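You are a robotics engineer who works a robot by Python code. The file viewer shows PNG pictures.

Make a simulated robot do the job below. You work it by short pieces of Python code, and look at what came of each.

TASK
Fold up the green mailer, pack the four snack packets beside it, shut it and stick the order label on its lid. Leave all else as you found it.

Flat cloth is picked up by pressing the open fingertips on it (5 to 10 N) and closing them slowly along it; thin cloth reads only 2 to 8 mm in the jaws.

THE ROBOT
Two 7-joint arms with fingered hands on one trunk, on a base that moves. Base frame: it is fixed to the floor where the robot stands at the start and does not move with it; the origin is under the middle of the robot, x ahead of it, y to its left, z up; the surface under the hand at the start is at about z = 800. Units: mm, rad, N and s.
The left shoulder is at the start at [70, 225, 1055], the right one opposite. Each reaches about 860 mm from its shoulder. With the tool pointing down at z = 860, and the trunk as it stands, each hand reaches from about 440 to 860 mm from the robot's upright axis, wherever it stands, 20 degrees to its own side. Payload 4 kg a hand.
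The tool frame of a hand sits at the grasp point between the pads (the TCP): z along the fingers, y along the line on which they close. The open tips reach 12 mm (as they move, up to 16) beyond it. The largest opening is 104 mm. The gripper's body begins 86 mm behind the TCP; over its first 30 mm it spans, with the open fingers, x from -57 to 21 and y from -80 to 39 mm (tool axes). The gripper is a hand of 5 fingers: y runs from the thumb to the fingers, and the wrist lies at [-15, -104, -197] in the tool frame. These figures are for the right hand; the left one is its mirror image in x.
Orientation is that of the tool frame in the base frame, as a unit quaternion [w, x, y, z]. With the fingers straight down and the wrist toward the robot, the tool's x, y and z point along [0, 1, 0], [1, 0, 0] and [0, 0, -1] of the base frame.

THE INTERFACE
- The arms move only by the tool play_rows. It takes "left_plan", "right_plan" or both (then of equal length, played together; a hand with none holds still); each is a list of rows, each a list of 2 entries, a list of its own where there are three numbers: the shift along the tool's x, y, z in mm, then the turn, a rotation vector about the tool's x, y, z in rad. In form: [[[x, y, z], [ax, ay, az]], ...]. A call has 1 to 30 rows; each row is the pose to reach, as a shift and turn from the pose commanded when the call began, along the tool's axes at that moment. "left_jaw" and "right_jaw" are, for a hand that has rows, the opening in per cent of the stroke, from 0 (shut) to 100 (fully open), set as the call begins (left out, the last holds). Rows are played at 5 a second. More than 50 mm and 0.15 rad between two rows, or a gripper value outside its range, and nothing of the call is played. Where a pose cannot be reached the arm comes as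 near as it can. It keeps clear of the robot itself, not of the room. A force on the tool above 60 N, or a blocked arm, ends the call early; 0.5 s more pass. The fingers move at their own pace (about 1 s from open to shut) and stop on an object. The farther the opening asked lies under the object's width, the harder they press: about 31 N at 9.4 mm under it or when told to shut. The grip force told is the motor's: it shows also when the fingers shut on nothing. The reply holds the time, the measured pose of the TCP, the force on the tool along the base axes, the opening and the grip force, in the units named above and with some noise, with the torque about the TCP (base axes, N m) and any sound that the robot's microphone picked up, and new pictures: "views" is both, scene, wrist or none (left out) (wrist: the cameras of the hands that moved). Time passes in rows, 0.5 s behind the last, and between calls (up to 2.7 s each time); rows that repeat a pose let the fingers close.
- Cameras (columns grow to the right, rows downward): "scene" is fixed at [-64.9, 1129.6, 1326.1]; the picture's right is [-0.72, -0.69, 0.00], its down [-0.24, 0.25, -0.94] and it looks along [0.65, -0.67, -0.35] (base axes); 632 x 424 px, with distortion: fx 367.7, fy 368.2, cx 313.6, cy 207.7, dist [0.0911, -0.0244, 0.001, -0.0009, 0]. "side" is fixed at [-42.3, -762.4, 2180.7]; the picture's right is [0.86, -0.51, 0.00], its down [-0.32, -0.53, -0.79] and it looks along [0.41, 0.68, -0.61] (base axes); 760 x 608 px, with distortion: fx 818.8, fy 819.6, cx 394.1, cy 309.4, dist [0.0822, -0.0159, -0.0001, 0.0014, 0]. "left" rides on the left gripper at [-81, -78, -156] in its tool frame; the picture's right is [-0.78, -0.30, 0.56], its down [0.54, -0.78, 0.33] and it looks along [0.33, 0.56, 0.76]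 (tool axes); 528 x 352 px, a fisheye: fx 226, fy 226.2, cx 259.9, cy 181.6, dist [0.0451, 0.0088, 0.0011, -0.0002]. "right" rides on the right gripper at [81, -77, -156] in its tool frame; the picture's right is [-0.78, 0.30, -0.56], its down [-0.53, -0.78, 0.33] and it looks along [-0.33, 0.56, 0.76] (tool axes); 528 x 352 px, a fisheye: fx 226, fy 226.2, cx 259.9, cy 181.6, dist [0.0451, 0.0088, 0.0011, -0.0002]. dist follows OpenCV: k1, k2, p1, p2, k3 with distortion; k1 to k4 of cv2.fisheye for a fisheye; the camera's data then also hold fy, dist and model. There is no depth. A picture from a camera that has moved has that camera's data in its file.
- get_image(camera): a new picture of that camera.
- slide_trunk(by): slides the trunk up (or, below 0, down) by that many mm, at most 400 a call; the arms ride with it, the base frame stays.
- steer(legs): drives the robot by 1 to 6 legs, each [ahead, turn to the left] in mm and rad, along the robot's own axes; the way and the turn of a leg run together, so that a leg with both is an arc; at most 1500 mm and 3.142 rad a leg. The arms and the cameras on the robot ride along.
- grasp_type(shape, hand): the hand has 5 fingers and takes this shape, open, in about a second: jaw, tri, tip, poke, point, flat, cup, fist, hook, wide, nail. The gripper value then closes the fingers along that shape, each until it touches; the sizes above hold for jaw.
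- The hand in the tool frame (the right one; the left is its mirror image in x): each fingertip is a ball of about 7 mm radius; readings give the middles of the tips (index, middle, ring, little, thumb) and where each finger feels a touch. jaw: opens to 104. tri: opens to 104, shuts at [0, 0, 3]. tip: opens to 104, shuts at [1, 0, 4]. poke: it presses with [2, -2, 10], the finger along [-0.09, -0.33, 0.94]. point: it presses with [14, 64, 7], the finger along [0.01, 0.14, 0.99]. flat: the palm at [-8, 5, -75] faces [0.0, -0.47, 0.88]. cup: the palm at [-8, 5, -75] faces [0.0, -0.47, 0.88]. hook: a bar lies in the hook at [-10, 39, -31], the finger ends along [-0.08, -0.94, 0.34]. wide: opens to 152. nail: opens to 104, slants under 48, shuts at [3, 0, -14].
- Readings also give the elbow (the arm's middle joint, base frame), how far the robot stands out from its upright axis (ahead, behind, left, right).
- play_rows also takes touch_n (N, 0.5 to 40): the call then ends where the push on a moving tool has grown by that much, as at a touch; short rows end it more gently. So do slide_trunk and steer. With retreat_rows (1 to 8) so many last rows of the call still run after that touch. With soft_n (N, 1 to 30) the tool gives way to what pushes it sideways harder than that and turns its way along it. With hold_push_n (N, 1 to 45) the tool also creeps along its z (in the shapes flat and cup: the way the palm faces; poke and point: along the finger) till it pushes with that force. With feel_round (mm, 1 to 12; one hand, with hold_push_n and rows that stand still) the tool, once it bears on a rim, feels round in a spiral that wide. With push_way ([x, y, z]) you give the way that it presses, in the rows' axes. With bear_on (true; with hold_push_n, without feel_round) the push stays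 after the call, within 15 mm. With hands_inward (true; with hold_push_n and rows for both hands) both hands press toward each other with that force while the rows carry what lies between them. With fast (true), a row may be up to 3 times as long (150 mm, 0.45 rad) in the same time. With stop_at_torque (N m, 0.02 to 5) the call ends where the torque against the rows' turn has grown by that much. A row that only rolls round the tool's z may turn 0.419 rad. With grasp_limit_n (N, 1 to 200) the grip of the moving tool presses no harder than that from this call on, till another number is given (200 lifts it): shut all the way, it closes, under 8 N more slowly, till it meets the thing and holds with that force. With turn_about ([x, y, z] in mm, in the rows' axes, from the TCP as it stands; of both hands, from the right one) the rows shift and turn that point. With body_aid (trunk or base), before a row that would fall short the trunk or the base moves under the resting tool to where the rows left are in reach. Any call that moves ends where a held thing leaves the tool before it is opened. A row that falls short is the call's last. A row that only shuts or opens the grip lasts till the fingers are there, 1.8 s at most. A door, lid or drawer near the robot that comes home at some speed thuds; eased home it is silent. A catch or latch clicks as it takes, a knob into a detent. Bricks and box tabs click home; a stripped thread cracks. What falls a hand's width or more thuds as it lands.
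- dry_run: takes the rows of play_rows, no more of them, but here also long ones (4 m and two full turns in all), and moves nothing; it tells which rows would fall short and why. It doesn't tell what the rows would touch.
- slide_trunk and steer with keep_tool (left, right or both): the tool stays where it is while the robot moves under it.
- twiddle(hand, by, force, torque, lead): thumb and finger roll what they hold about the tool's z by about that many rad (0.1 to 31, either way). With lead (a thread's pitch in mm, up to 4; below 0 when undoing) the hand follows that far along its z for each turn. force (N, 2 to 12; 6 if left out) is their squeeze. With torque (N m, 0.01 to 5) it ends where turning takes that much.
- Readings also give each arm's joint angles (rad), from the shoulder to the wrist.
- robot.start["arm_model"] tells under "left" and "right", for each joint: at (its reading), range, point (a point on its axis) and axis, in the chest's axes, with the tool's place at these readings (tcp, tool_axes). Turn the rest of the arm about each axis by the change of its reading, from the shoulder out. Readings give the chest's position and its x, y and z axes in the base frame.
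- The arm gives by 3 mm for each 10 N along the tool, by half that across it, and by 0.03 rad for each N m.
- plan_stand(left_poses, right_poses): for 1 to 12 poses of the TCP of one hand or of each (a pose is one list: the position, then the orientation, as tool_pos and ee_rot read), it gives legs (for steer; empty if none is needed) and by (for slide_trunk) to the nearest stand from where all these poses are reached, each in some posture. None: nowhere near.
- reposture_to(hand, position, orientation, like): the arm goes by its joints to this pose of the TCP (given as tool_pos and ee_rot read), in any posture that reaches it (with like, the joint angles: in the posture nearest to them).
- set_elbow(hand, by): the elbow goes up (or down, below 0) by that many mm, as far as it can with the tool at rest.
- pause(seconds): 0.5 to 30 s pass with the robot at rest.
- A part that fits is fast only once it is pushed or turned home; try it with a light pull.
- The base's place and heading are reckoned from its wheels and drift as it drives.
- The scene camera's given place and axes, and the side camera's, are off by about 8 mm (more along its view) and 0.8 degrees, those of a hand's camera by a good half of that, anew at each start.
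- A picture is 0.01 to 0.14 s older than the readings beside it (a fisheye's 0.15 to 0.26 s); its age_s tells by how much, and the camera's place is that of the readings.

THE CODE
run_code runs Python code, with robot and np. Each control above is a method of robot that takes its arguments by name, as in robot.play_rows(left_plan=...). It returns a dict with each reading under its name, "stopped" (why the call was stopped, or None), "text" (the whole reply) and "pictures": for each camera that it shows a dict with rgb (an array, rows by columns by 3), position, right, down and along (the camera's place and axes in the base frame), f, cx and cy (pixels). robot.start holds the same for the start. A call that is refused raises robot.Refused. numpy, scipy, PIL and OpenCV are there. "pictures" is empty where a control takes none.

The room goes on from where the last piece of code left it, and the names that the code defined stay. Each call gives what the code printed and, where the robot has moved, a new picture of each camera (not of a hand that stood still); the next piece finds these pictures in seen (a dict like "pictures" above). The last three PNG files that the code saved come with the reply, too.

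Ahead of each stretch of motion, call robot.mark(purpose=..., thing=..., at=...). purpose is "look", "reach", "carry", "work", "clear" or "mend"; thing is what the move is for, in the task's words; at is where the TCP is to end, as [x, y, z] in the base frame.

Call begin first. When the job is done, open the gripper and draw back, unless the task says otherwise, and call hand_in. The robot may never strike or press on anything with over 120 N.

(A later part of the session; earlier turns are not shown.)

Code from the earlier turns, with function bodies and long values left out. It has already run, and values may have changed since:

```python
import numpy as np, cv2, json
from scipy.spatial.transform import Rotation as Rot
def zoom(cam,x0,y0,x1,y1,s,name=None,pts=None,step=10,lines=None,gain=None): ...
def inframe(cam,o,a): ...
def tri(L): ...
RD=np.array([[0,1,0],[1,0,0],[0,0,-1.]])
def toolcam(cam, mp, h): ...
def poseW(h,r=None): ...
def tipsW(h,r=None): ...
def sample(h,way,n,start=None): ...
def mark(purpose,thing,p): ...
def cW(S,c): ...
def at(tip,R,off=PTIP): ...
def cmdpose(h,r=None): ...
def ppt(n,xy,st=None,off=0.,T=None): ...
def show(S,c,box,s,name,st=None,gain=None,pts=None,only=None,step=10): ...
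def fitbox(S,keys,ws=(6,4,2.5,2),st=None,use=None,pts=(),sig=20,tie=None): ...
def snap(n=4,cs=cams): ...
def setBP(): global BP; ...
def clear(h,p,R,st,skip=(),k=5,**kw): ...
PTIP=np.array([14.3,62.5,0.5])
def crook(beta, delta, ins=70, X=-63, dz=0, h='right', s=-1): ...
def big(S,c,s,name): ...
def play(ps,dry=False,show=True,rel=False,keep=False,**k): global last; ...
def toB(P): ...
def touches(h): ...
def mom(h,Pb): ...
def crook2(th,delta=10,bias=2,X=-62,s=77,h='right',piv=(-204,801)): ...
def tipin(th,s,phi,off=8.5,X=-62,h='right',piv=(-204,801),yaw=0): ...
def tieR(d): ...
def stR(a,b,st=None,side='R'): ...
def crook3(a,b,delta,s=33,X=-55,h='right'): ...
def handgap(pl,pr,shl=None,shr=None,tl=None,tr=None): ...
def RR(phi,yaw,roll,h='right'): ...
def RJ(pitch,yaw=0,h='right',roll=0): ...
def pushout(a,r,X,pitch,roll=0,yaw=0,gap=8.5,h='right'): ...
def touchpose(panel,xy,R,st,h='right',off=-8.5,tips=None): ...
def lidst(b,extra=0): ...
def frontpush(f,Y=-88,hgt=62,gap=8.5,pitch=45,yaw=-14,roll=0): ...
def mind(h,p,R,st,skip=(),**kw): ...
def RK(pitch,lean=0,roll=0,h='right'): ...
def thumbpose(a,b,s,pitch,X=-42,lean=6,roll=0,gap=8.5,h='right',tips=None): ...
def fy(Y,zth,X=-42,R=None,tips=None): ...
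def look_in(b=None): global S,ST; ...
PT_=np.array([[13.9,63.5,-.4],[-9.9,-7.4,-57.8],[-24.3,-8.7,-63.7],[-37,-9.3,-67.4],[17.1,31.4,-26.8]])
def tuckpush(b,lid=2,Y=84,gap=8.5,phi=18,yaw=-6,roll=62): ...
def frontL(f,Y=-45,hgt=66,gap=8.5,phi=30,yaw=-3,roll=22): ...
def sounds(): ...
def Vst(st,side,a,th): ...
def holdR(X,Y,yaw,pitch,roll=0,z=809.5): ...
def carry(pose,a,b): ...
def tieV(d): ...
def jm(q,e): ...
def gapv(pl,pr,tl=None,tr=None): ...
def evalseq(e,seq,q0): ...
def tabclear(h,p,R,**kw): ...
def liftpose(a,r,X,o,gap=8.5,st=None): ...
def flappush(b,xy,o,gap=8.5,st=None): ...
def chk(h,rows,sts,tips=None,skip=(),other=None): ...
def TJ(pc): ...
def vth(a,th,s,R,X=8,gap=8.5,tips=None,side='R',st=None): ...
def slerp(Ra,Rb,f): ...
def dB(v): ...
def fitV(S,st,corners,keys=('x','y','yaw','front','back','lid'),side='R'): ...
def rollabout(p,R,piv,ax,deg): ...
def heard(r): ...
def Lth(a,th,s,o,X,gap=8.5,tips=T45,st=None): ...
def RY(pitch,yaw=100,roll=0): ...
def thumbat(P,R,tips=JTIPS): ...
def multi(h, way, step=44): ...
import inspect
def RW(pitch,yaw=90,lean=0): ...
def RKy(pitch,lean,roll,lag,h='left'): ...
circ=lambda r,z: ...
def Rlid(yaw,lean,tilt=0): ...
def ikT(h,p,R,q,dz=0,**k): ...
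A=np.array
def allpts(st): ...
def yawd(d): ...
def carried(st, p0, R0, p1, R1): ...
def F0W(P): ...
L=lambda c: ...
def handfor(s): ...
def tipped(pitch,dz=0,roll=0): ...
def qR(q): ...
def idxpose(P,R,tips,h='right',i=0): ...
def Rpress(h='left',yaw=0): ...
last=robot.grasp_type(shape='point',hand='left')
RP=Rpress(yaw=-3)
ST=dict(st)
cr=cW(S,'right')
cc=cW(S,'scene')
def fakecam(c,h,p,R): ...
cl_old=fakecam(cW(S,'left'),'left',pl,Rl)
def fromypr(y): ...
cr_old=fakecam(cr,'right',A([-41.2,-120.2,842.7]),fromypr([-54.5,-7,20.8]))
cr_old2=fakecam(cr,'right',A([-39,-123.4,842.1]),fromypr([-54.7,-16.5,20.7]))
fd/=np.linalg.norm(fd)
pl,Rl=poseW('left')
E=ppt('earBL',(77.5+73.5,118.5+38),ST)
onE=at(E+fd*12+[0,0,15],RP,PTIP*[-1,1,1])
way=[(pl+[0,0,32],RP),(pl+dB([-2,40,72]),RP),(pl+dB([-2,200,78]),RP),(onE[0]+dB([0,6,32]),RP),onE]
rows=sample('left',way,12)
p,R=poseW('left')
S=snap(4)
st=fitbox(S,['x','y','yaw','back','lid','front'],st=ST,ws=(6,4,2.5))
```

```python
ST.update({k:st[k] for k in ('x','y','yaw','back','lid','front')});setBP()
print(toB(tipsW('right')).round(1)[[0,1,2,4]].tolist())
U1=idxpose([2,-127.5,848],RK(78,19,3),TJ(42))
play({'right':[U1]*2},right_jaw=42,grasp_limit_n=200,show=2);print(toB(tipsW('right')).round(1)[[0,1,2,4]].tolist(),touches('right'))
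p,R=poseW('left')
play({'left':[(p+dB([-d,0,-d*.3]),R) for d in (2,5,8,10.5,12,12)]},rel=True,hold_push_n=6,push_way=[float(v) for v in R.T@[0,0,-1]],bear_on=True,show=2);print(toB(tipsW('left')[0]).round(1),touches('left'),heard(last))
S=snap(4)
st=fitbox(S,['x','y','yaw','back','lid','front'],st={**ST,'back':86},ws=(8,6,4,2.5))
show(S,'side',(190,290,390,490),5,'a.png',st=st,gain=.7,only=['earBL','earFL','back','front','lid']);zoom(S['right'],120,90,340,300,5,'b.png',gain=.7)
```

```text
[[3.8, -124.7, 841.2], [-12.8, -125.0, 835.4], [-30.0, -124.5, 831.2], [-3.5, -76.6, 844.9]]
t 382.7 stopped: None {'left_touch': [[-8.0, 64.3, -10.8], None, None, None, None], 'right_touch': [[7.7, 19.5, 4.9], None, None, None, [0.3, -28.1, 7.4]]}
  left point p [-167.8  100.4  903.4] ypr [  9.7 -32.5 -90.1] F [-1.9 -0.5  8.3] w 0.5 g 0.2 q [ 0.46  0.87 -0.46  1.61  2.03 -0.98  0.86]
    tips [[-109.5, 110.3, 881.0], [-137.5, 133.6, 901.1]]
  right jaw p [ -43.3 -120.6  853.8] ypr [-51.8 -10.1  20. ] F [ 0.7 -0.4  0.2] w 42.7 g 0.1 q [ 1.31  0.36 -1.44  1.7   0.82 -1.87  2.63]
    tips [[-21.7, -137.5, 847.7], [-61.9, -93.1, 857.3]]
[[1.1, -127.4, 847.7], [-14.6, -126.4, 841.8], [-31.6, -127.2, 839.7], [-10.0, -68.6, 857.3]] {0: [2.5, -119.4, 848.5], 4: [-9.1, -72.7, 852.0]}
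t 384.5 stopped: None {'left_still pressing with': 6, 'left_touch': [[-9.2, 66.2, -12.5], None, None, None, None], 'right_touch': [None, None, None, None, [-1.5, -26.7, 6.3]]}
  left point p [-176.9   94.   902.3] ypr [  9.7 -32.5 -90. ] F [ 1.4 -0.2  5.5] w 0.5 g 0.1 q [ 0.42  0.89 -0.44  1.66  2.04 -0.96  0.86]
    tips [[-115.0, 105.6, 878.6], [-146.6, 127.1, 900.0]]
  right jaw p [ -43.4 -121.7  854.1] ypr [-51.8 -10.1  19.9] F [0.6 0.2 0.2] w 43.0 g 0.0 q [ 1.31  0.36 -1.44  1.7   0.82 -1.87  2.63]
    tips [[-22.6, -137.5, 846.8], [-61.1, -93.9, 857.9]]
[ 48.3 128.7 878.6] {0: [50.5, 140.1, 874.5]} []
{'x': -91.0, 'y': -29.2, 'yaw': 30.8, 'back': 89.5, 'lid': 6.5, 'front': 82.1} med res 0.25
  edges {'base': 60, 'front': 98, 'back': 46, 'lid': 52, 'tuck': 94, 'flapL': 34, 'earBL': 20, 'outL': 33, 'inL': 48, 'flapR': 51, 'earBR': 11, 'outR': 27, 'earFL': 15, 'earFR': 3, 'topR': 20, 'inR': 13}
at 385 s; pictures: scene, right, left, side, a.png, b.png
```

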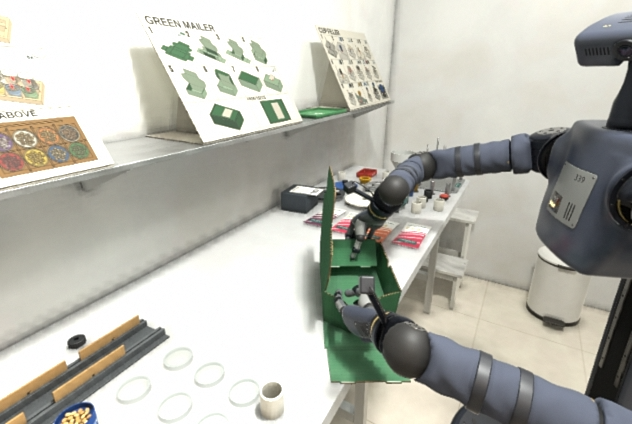

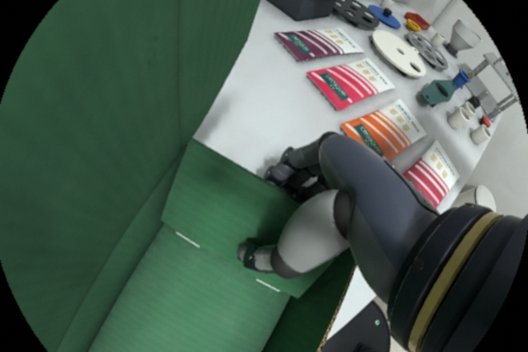

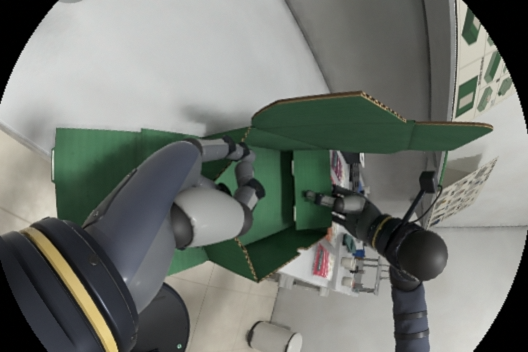

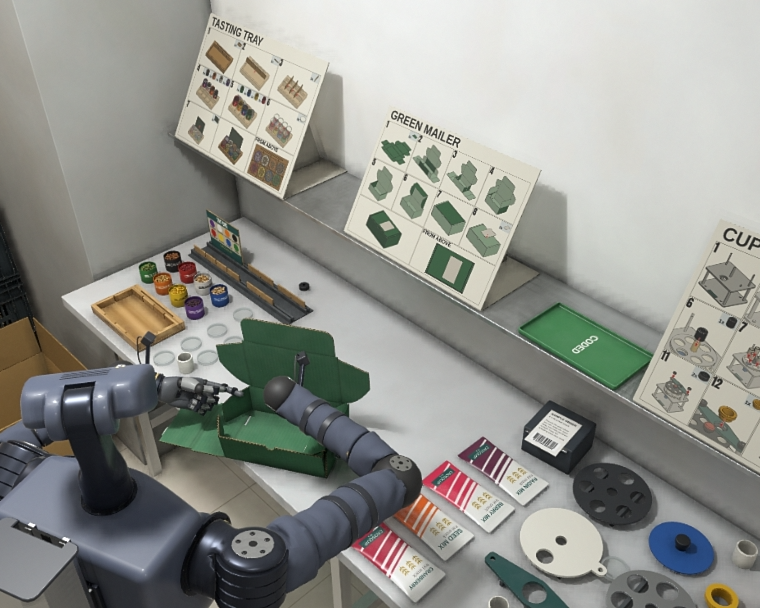

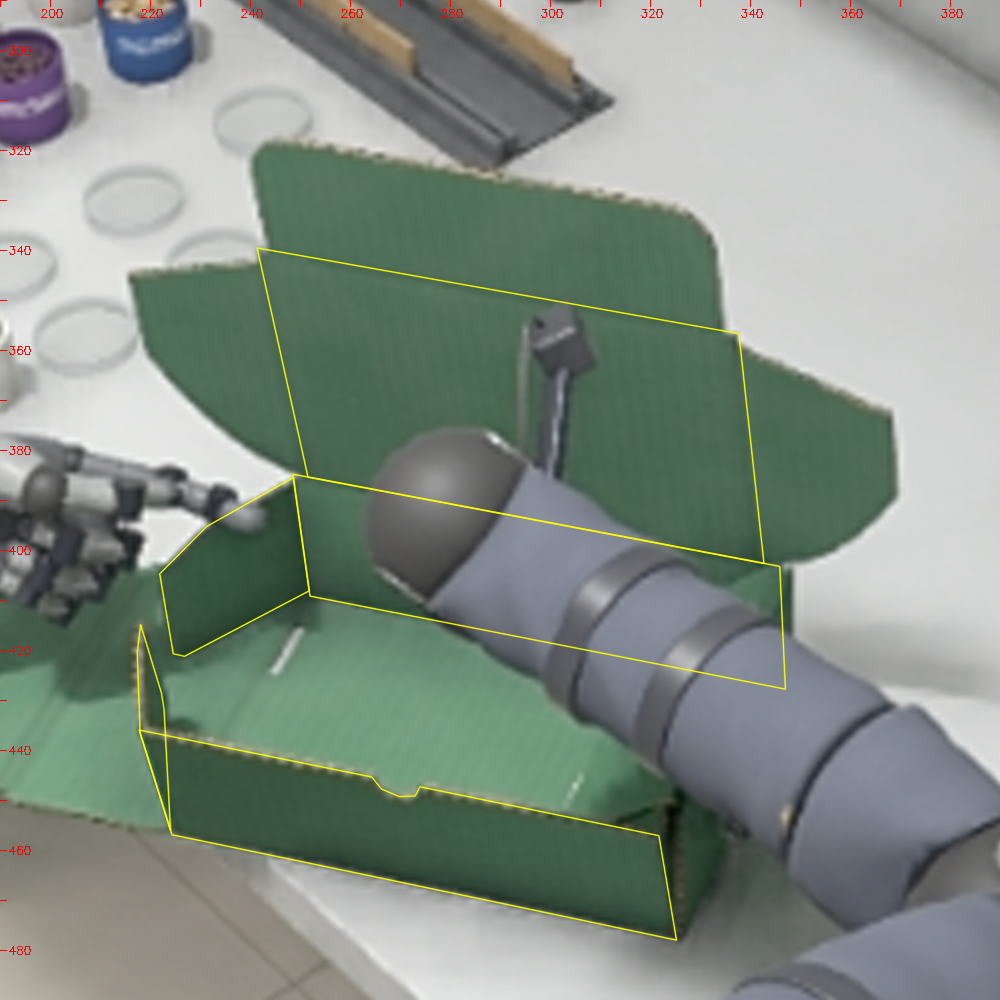

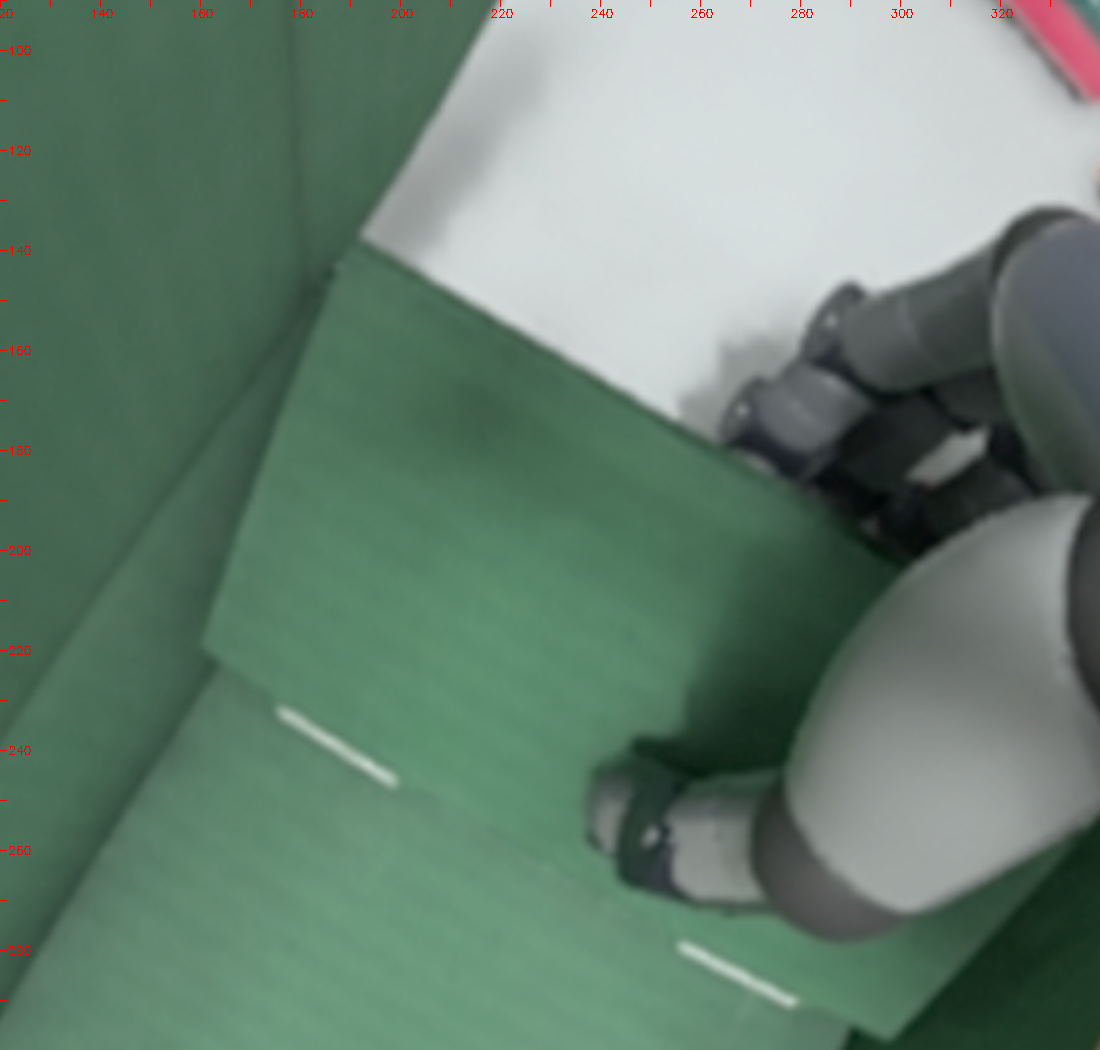

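```python
ST.update({k:st[k] for k in ('x','y','yaw','back','lid','front')});setBP()
V2=idxpose([2,-126.5,836],RK(78,19,3),TJ(36))
play({'right':[idxpose([2,-127,842],RK(78,19,3),TJ(38)),V2,V2]},rel=True,right_jaw=36,show=2);print(toB(tipsW('right')).round(1)[[0,1,2,4]].tolist(),touches('right'))
V3=idxpose([2,-126,836],RK(78,19,3),TJ(20))
play({'right':[V3]*3},right_jaw=18,show=2);print(toB(tipsW('right')).round(1)[[0,1,2,4]].tolist(),touches('right'),heard(last),last['right_fingertips'])
```

```text
t 385.8 stopped: None {'left_still pressing with': 6, 'left_touch': [[-7.6, 62.8, -16.5], None, None, None, None], 'right_touch': [[7.6, 16.8, 4.7], [-11.6, 15.6, 3.9], [-26.7, 13.7, 1.0], None, [-1.1, -18.0, 3.9]]}
  left point p [-177.    93.7  902.2] ypr [  9.7 -32.7 -89.9] F [-0.5 -0.3  5.2] w 95.9 g 0.1 q [ 0.42  0.89 -0.45  1.65  2.03 -0.96  0.86]
    tips [[-119.2, 103.1, 879.0], [-146.7, 126.8, 899.8]]
  right jaw p [ -44.7 -121.8  844.5] ypr [-52.5 -10.5  20.1] F [ 1.3 -2.6  4.2] w 34.0 g 2.5 q [ 1.29  0.36 -1.45  1.69  0.8  -1.87  2.65]
    tips [[-25.5, -135.4, 840.3], [-57.3, -101.7, 847.0]]
[[2.0, -124.7, 840.3], [-14.0, -124.3, 833.8], [-31.1, -124.3, 832.3], [-8.1, -79.5, 847.0]] {0: [3.1, -118.3, 839.7], 1: [-15.4, -118.2, 834.1], 2: [-30.7, -117.7, 832.1], 4: [-9.4, -84.9, 843.8]}
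t 387.0 stopped: None {'left_mean force': [-0.63, -0.55, 5.4], 'left_still pressing with': 6, 'left_touch': [[-7.8, 64.4, -16.3], None, None, None, None], 'right_mean force': [-0.9, 2.31, 2.33], 'right_touch': [[6.4, 12.1, 3.6], [-11.2, 11.5, 3.1], None, None, [0.5, -15.7, 3.0]]}
  left point p [-177.6   94.6  902.8] ypr [  9.6 -32.7 -90.1] F [-0.2 -0.   4.9] w 95.9 g 0.0 q [ 0.42  0.89 -0.44  1.65  2.03 -0.96  0.86]
    tips [[-118.4, 104.9, 881.0], [-147.3, 127.7, 900.4]]
  right jaw p [ -42.2 -127.5  841.6] ypr [-52.7 -10.5  19.7] F [-0.2  1.8  3.6] w 24.5 g 21.2 q [ 1.29  0.38 -1.44  1.7   0.8  -1.86  2.64]
    tips [[-26.2, -137.3, 837.6], [-52.8, -110.5, 843.9]]
[[0.4, -126.0, 837.6], [-16.8, -124.5, 832.2], [-31.9, -126.7, 830.0], [-8.7, -89.4, 843.9]] {0: [0.2, -120.2, 838.2], 1: [-16.6, -120.5, 832.9], 4: [-8.7, -93.4, 841.8]} [] [[6.1, 17.9, 3.0], [-11.8, 15.5, 2.9], [-26.9, 16.3, -0.3], [-41.9, 15.0, -12.0], [1.3, -20.0, 1.9]]
at 387 s; pictures: scene, right, left, side
```

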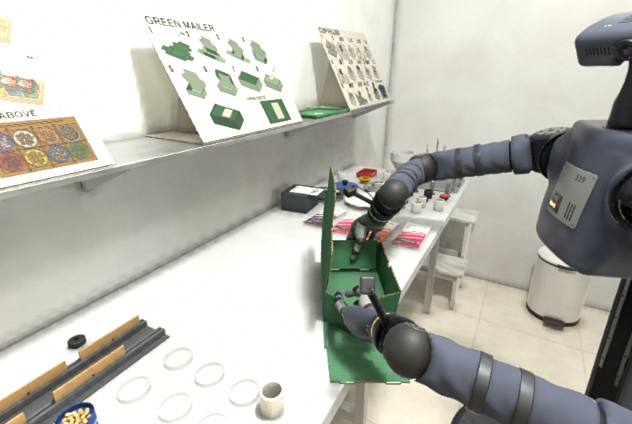

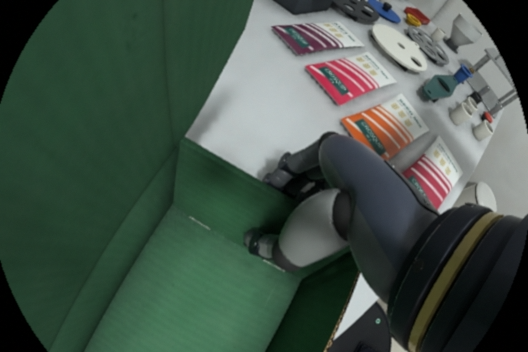

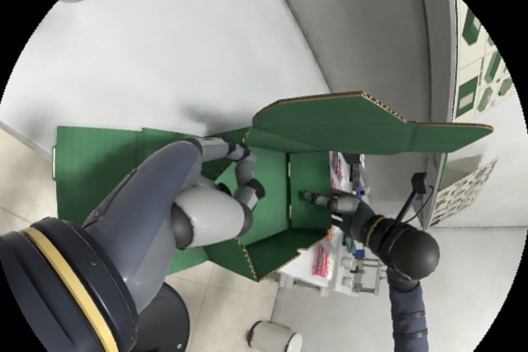

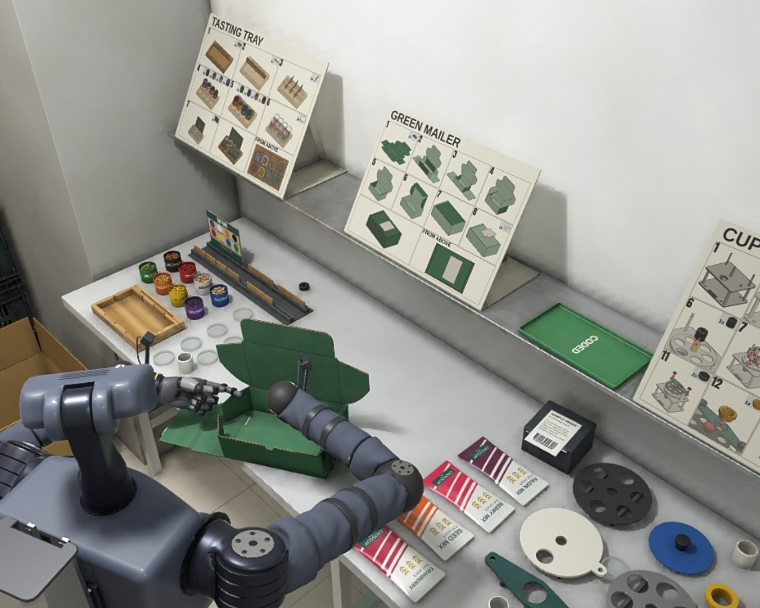

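```python
V4=idxpose([2,-126,836.5],RK(77,19,3),TJ(10))
play({'right':[V4]*4},right_jaw=0,show=2);print(toB(tipsW('right')).round(1)[[0,1,2,4]].tolist(),touches('right'),heard(last),last['right_fingertips'])
S=snap(4)
st=fitbox(S,['x','y','yaw','back','lid','front'],st=ST,ws=(6,4,2.5))
zoom(S['left'],250,130,350,260,8,'a.png',gain=.6);zoom(S['right'],140,110,340,300,5,'b.png',gain=.7)
```

```text
t 388.4 stopped: None {'left_mean force': [0.33, -0.16, 5.66], 'left_still pressing with': 6, 'left_touch': [[-9.2, 65.3, -11.4], None, None, None, None], 'right_mean force': [-1.93, 2.78, 2.39], 'right_touch': [[4.8, 11.2, 4.0], [-10.7, 9.6, 4.2], [-26.7, 8.1, 0.6], None, [0.5, -15.5, 2.6]]}
  left point p [-177.3   94.5  902.9] ypr [  9.6 -32.5 -90. ] F [ 1.2 -0.5  5.7] w 0.0 g 0.0 q [ 0.42  0.89 -0.44  1.65  2.04 -0.96  0.86]
    tips [[-117.1, 104.6, 880.7], [-147.0, 127.6, 900.7]]
  right jaw p [ -38.9 -130.2  842.5] ypr [-51.4 -11.1  20. ] F [-0.2  3.4  3.2] w 16.6 g 31.5 q [ 1.29  0.4  -1.44  1.71  0.8  -1.83  2.61]
    tips [[-25.4, -138.2, 837.9], [-51.2, -113.0, 843.6]]
[[0.6, -127.2, 837.9], [-15.2, -127.5, 833.6], [-32.2, -127.7, 831.1], [-8.6, -92.3, 843.6]] {0: [0.4, -123.1, 838.3], 1: [-14.3, -122.5, 833.2], 2: [-30.7, -122.9, 831.4], 4: [-7.6, -97.8, 843.3]} [] [[4.6, 15.3, 3.5], [-11.7, 14.3, 2.4], [-28.6, 12.7, -0.7], [-42.3, 13.1, -12.6], [0.0, -21.0, 3.2]]
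{'x': -90.7, 'y': -32.2, 'yaw': 30.9, 'back': 88.9, 'lid': 7.3, 'front': 83.1} med res 0.24
  edges {'base': 60, 'front': 98, 'back': 47, 'lid': 53, 'tuck': 91, 'flapL': 38, 'earBL': 20, 'outL': 33, 'inL': 47, 'flapR': 51, 'earBR': 13, 'outR': 29, 'earFL': 15, 'earFR': 2, 'topR': 20, 'inR': 14}
at 388 s; pictures: scene, right, left, side, a.png, b.png
```

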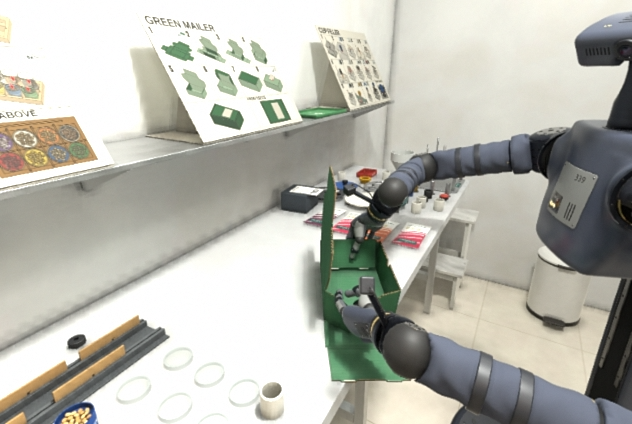

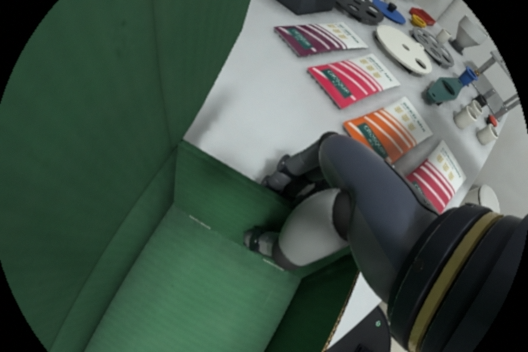

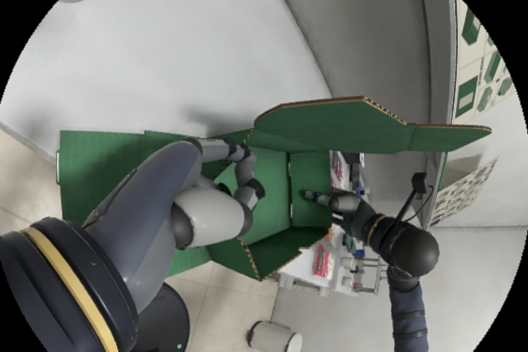

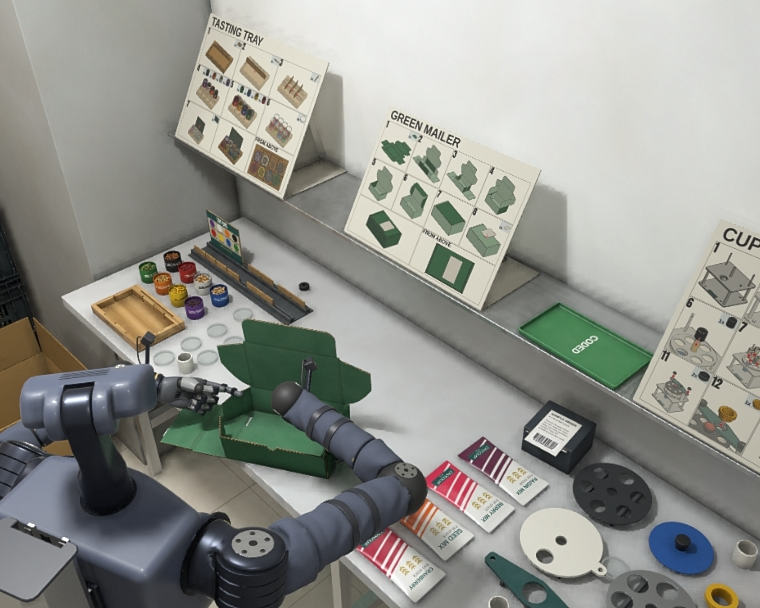

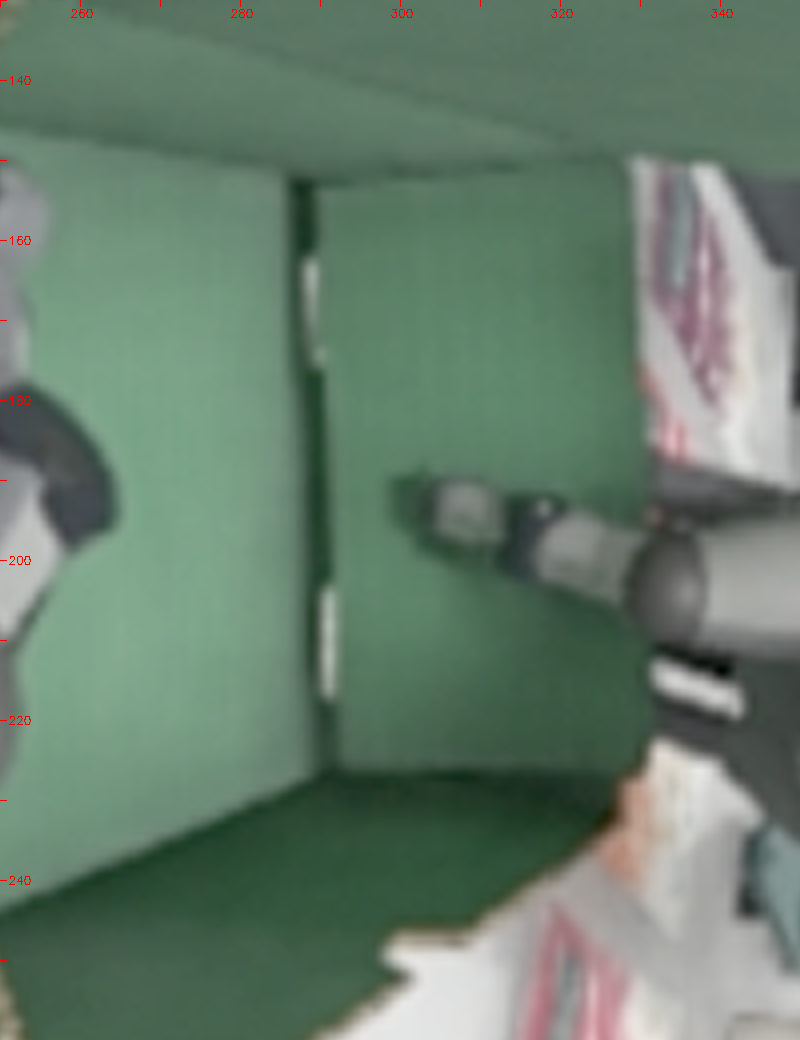

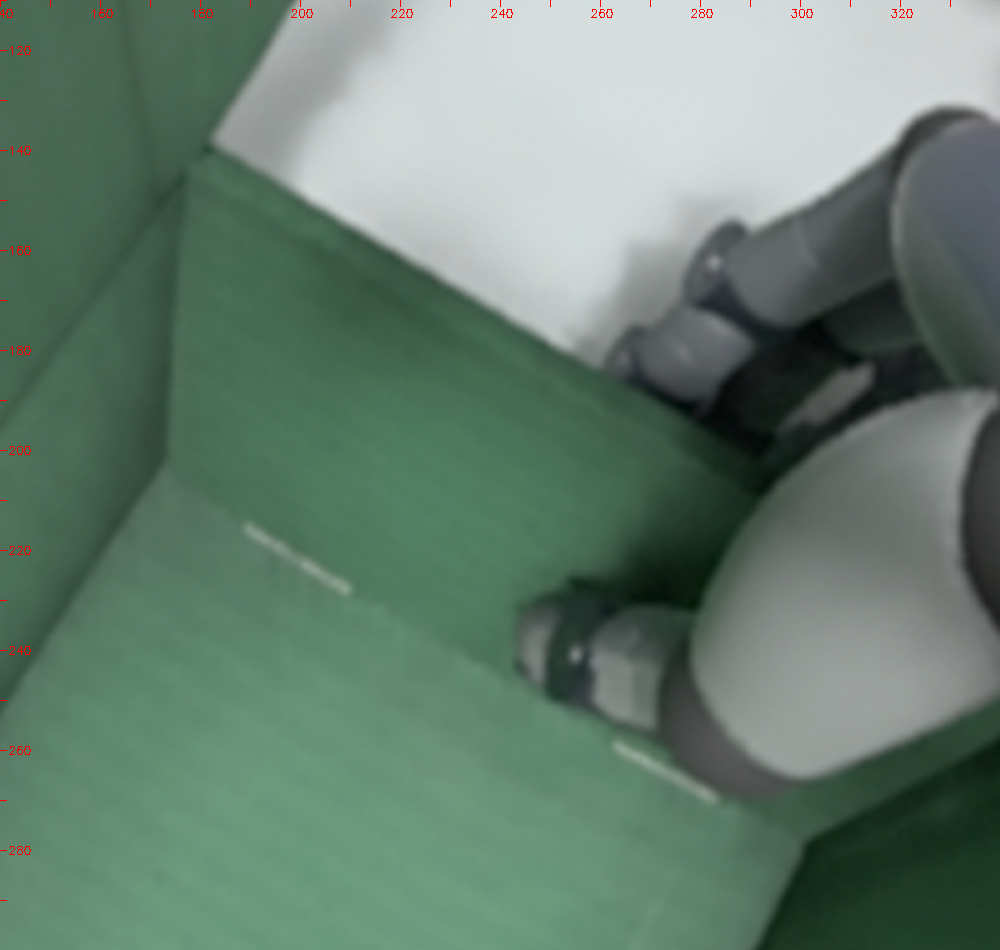

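```python
ST.update({k:st[k] for k in ('x','y','yaw','back','lid','front')});setBP()
p,R=cmdpose('right');piv=tipsW('right')[0];axX=dB([1,0,0])
rows=[rollabout(p+[0,0,dz],R,piv,axX,a) for a,dz in ((2,.3),(4,.6),(6,1),(8,1.2),(8,1.2),(8,1.2))]
play({'right':rows},show=2);print(toB(tipsW('right')).round(1)[[0,1,2,4]].tolist(),touches('right'),heard(last),last['right_fingertips'])
S=snap(4)
st=fitbox(S,['x','y','yaw','back','lid','front'],st=ST,ws=(6,4,2.5))
zoom(S['left'],250,130,350,260,8,'a.png',gain=.6);zoom(S['right'],140,110,340,300,5,'b.png',gain=.7)
```

```text
t 390.8 stopped: None {'left_mean force': [-0.6, -0.41, 5.97], 'left_still pressing with': 6, 'left_touch': [[-8.6, 65.3, -11.7], None, None, None, None], 'right_mean force': [0.18, -0.69, 0.1], 'right_touch': [[8.6, 10.2, 4.7], [-12.1, 11.2, 8.0], [-27.1, 8.3, 0.4], None, [-0.4, -15.2, 3.2]]}
  left point p [-176.9   93.4  902.4] ypr [  9.7 -32.5 -90. ] F [-1.   0.1  5.9] w 96.1 g 0.1 q [ 0.42  0.89 -0.44  1.65  2.04 -0.96  0.86]
    tips [[-117.1, 103.5, 881.0], [-146.6, 126.5, 900.1]]
  right jaw p [ -37.1 -131.4  844.9] ypr [-51.8 -18.4  21.2] F [ 0.7 -1.7  0.7] w 14.6 g 31.0 q [ 1.26  0.47 -1.38  1.74  0.85 -1.75  2.62]
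    tips [[-22.3, -136.3, 839.4], [-48.1, -114.4, 848.4]]
[[5.3, -124.5, 839.4], [-12.9, -124.9, 834.5], [-28.4, -125.2, 831.5], [-5.6, -92.4, 848.4]] {0: [6.0, -120.6, 840.5], 1: [-12.3, -120.6, 830.1], 2: [-29.2, -120.5, 832.6], 4: [-6.0, -97.2, 846.7]} [] [[7.6, 14.1, 4.1], [-11.2, 13.9, 2.5], [-26.8, 13.2, 0.1], [-42.3, 13.1, -12.6], [0.6, -20.2, 3.5]]
{'x': -89.6, 'y': -31.9, 'yaw': 31.3, 'back': 89.7, 'lid': 6.3, 'front': 82.8} med res 0.23
  edges {'base': 60, 'front': 98, 'back': 44, 'lid': 34, 'tuck': 93, 'flapL': 36, 'earBL': 19, 'outL': 31, 'inL': 47, 'flapR': 52, 'earBR': 10, 'outR': 23, 'earFL': 14, 'earFR': 3, 'topR': 18, 'inR': 15}
at 391 s; pictures: scene, right, left, side, a.png, b.png
```

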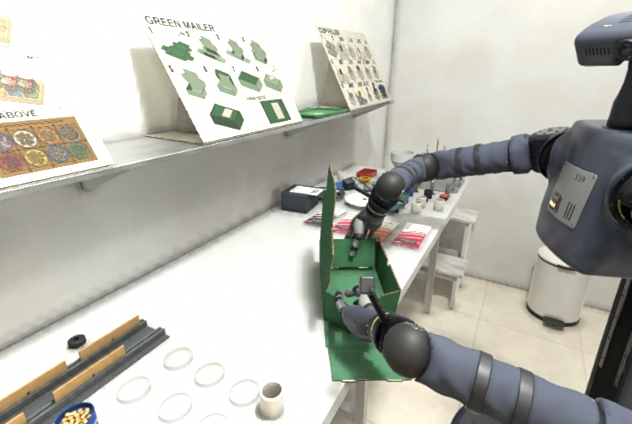

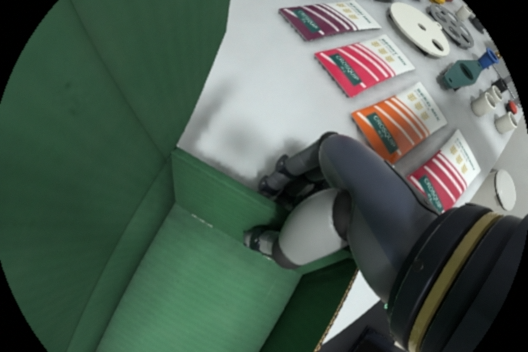

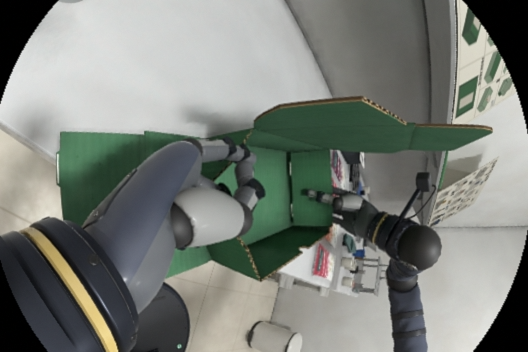

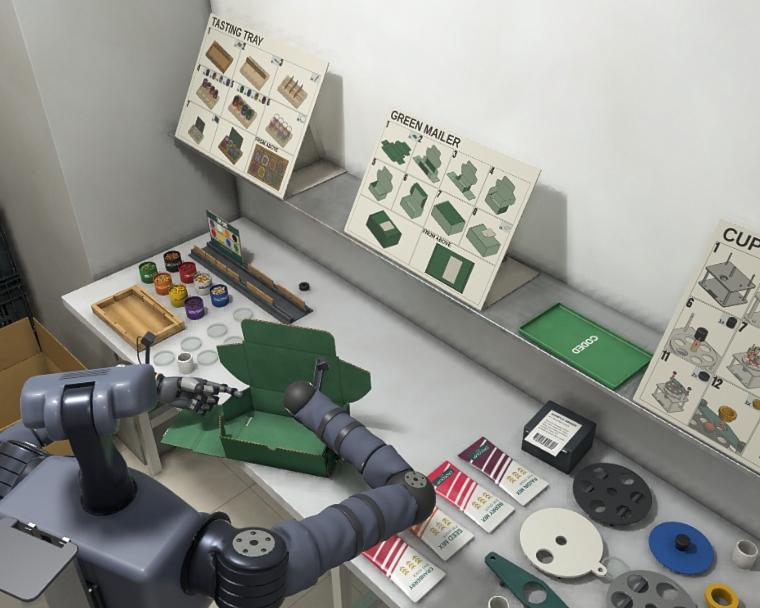

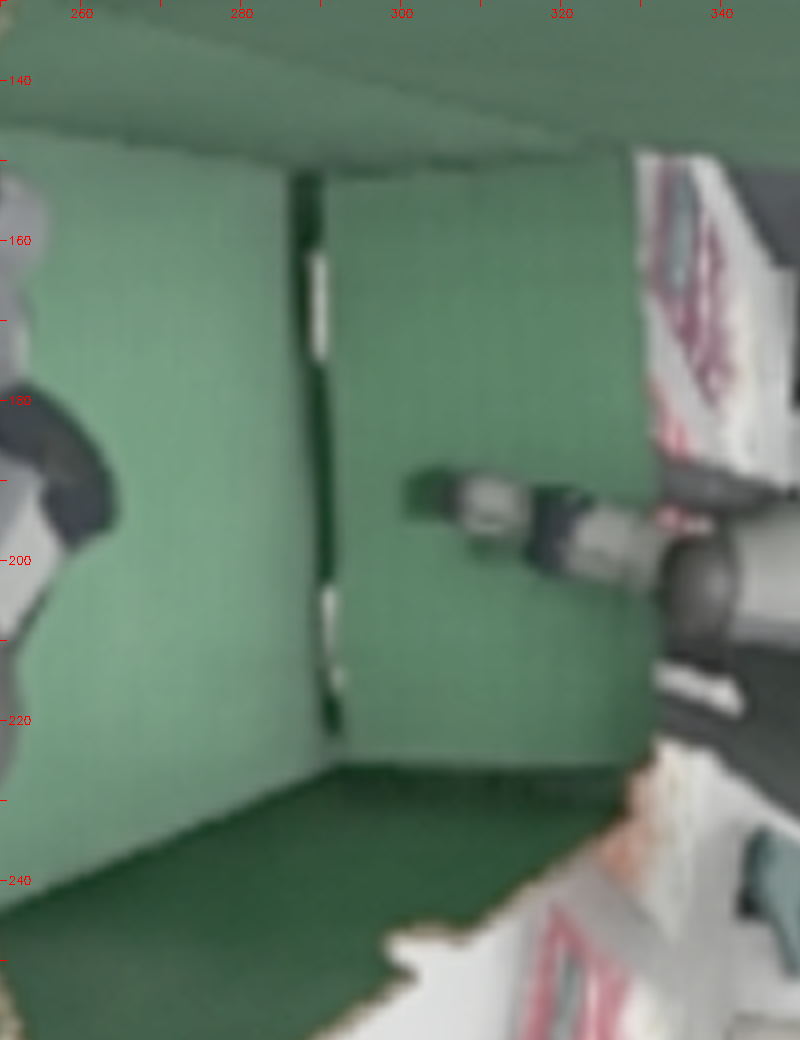

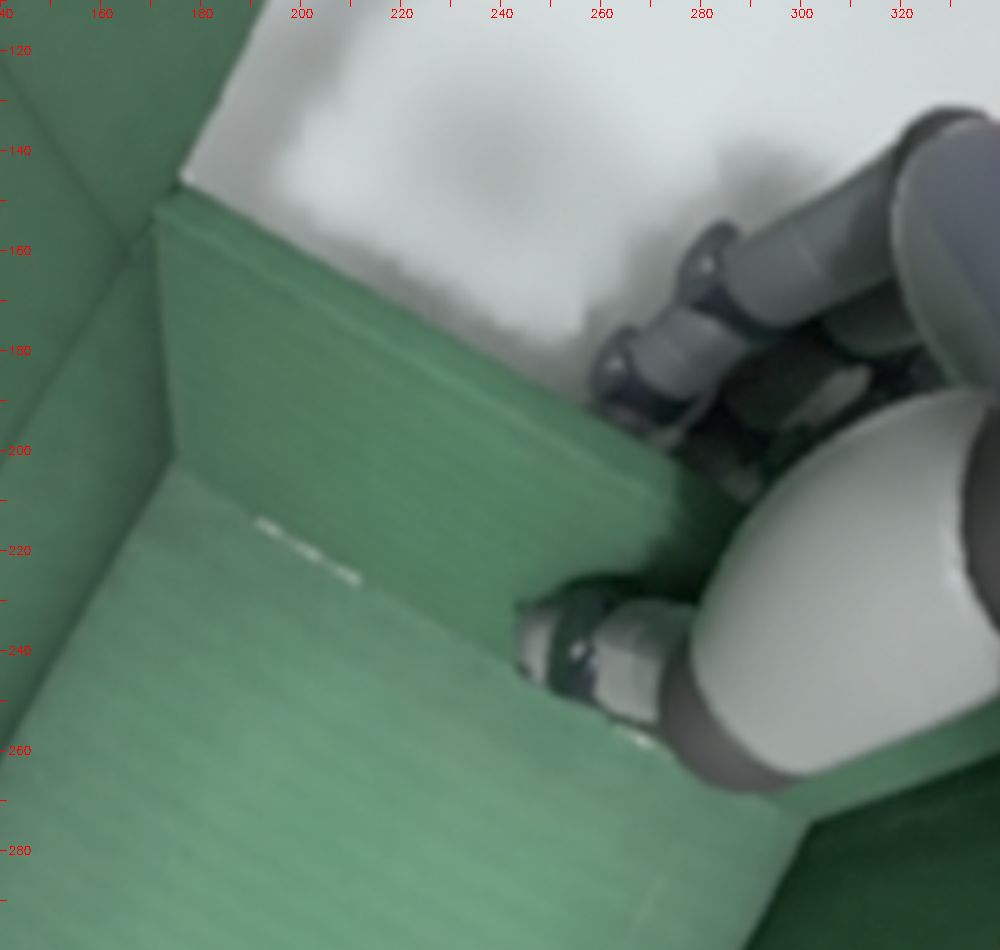

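```python
ST.update({k:st[k] for k in ('x','y','yaw','back','lid','front')});setBP()
S=snap(10)
pts=[('right','inR',(71.6,-283.5),A([174.5,201])),('right','inR',(-71.6,-283.5),A([302,274.])),('left','inR',(71.6,-283.5),A([290,152.])),('left','inR',(-71.6,-283.5),A([292.5,225.5]))]
cl,cr=cW(S,'left'),cW(S,'right')
for nm,a,b in (('back low',(290,152),(174.5,201)),('front low',(292.5,225.5),(302,274)),('apex back',(329.5,149),(171,151.5)),('back tab a',(289.3,161.5),(191,214)),('back tab b',(289.5,175),(212,226.5))):
    X,res=tri([(cl,A([a],float)),(cr,A([b],float))]);print(nm,toB(X).round(1),[r[0].tolist() for r in res])
s2={**ST,'outR':90,'topR':60,'inR':100}
show(S,'left',(270,135,350,245),10,'a.png',st=s2,gain=.6,only=['base','inR']);show(S,'right',(150,130,320,290),6,'b.png',st=s2,gain=.7,only=['base','inR','outR'])
```

```text
back low [ 71.1 -88.  813.3] [[0.0, -0.2], [0.4, 0.2]]
front low [-74.5 -86.1 813.1] [[0.1, 0.2], [-0.4, -0.3]]
apex back [  72.2 -115.9  884.9] [[-0.0, -0.0], [0.1, 0.0]]
back tab a [ 51.3 -85.6 811.6] [[-0.1, 0.3], [-0.6, -0.4]]
back tab b [ 26.1 -85.5 810.9] [[-0.0, -0.2], [0.3, 0.2]]
at 391 s; pictures: a.png, b.png
```

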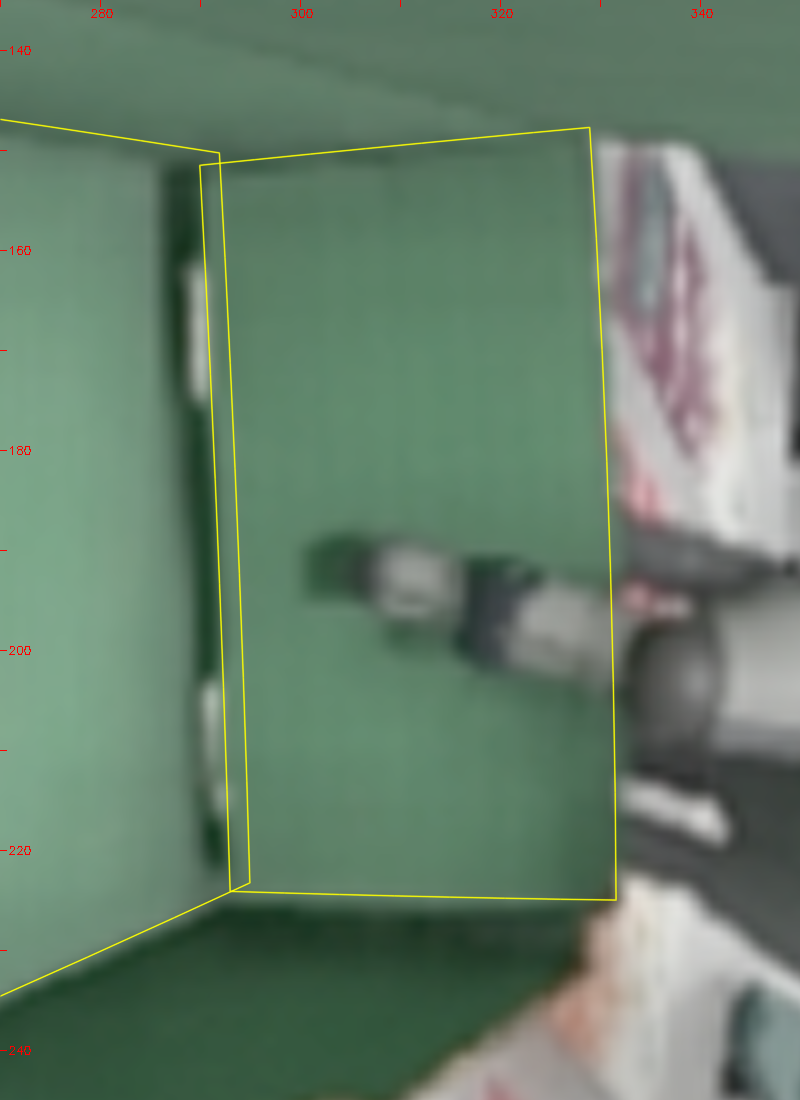

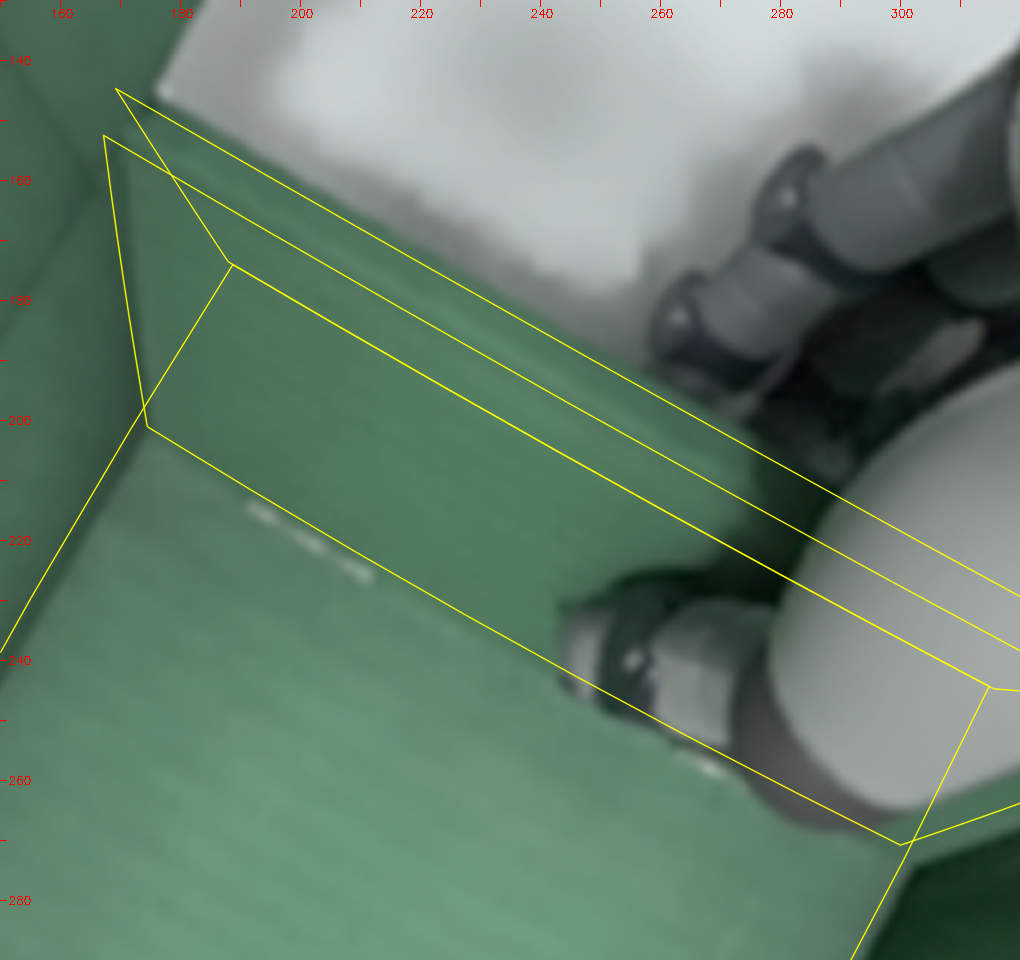

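```python
ST.update(outR=90,topR=60,inR=99)
st=fitbox(S,['earFL','earBL'],st=ST,ws=(4,2.5,2));ST.update(earFL=st['earFL'],earBL=st['earBL'])
RP=Rpress(yaw=-3);fd=RP@A([-.01,.14,.99]);fd/=np.linalg.norm(fd)
E=ppt('earFL',(-(77.5+73.5),118.5+38),ST);onE=at(E+fd*12+[0,0,12],RP,PTIP*[-1,1,1]);print(toB(E).round(1))
pl,Rl=cmdpose('left');p1=pl+dB([-2,0,-.5])
way=[(p1+dB([0,5,20]),RP),(p1+dB([-40,16,27]),RP),(onE[0]+dB([12,10,14]),RP),onE]
rows=[(p1,Rl)]+sample('left',way,7,start=(p1,Rl))
chk('left',rows,ST,tips=PT_)
mark('mend','front wall of the mailer',onE[0])
play({'left':rows},show=2);print(toB(tipsW('left')[0]).round(1),touches('left'))
p,R=poseW('left')
play({'left':[(p-[0,0,d],R) for d in (4,8,12)]},rel=True,touch_n=3,show=2);print(toB(tipsW('left')[0]).round(1),touches('left'))
S=snap(4)
st=fitbox(S,['x','y','yaw','back','lid','front'],st=ST,ws=(8,6,4,2.5))
show(S,'side',(170,290,390,490),5,'a.png',st=st,gain=.7,only=['earBL','earFL','back','front','lid'])
```

```text
{'earFL': 64.0, 'earBL': 50.6} med res 0.21
  edges {'base': 60, 'front': 98, 'lid': 32, 'tuck': 96, 'flapL': 41, 'earBL': 18, 'outL': 33, 'inL': 45, 'flapR': 52, 'outR': 24, 'back': 43, 'earFL': 15, 'earFR': 3, 'earBR': 9, 'topR': 12, 'inR': 16}
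[-52.8 135.2 878.5]
0 [ 46. 130. 878.] jm 0.83 tip0/earBL -4 hands 216 (41, 124)
1 [ 47. 132. 891.] jm 0.82 tip0/earBL 8 hands 220 (52, 123)
2 [ 37. 138. 906.] jm 0.79 tip0/earBL 23 hands 225 (65, 131)
3 [ 13. 145. 909.] jm 0.70 tip0/earBL 35 hands 224 (73, 148)
4 [-12. 145. 908.] jm 0.60 tip0/earFL 32 hands 217 (82, 170)
5 [-36. 138. 905.] jm 0.52 tip0/earFL 20 hands 207 (90, 187)
6 [-50. 129. 897.] jm 0.48 tip0/earFL 9 hands 200 (89, 201)
7 [-55. 124. 889.] jm 0.47 tip0/earFL 2 hands 198 (82, 207)
[ 0.02  1.05 -0.28  2.04  2.07 -0.71  0.82]
t 393.5 stopped: None {'left_touch': [[-7.9, 65.0, -7.3], None, None, None, None], 'right_touch': [[7.5, 9.8, 5.1], [-12.0, 11.1, 6.6], [-26.4, 9.3, 1.4], None, [0.8, -15.9, 3.6]]}
  left point p [-265.1   35.3  906.8] ypr [  9.6 -29.6 -89.9] F [-1.4  0.1  0.7] w 96.1 g 0.1 q [ 0.    1.06 -0.26  2.05  2.07 -0.72  0.84]
    tips [[-204.3, 45.6, 888.6], [-234.7, 68.4, 906.4]]
  right jaw p [ -37.1 -131.1  844.6] ypr [-51.4 -18.5  21.3] F [-0.6 -0.5  0.1] w 14.2 g 30.9 q [ 1.26  0.47 -1.38  1.74  0.85 -1.74  2.62]
    tips [[-22.3, -135.9, 839.1], [-48.2, -114.2, 848.1]]
[-57.8 125.8 888.6] {0: [-56.2, 133.0, 881.6]}
t 394.7 stopped: stopped in row 3 (left hand): the force on the tool changed by as much as was asked; the commanded pose now lies on the row's line, as far along as the tool got {'left_touch': [[-8.5, 65.3, -7.3], None, None, None, None], 'right_touch': [[7.1, 9.9, 4.6], [-12.1, 10.2, 7.6], [-28.8, 8.0, 1.1], None, [1.3, -15.5, 3.0]], 'stopped in row 3 (left hand)': "the force on the tool changed by as much as was asked; the commanded pose now lies on the row's line, as far along as the tool got"}
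  left point p [-265.4   35.4  902.3] ypr [  9.8 -29.3 -90. ] F [-0.5  1.7  2.1] w 0.0 g 0.0 q [ 0.    1.05 -0.26  2.04  2.07 -0.72  0.82]
    tips [[-204.1, 46.3, 883.9], [-235.2, 68.7, 902.0]]
  right jaw p [ -37.4 -131.4  842.9] ypr [-51.2 -17.8  21.2] F [ 0.3 -0.4  0.5] w 14.5 g 31.2 q [ 1.26  0.47 -1.39  1.74  0.84 -1.75  2.62]
    tips [[-22.5, -136.3, 837.6], [-48.6, -114.5, 846.2]]
[-57.2 126.3 883.9] {0: [-55.7, 133.2, 877.8]}
{'x': -89.6, 'y': -32.8, 'yaw': 31.6, 'back': 83.5, 'lid': 4.5, 'front': 83.5} med res 0.31
  edges {'base': 60, 'front': 74, 'back': 34, 'lid': 18, 'tuck': 46, 'flapL': 34, 'earBL': 25, 'outL': 36, 'inL': 71, 'flapR': 44, 'earBR': 14, 'outR': 29, 'topR': 27, 'earFL': 4, 'earFR': 5, 'inR': 19}
at 395 s; pictures: scene, left, side, a.png
```

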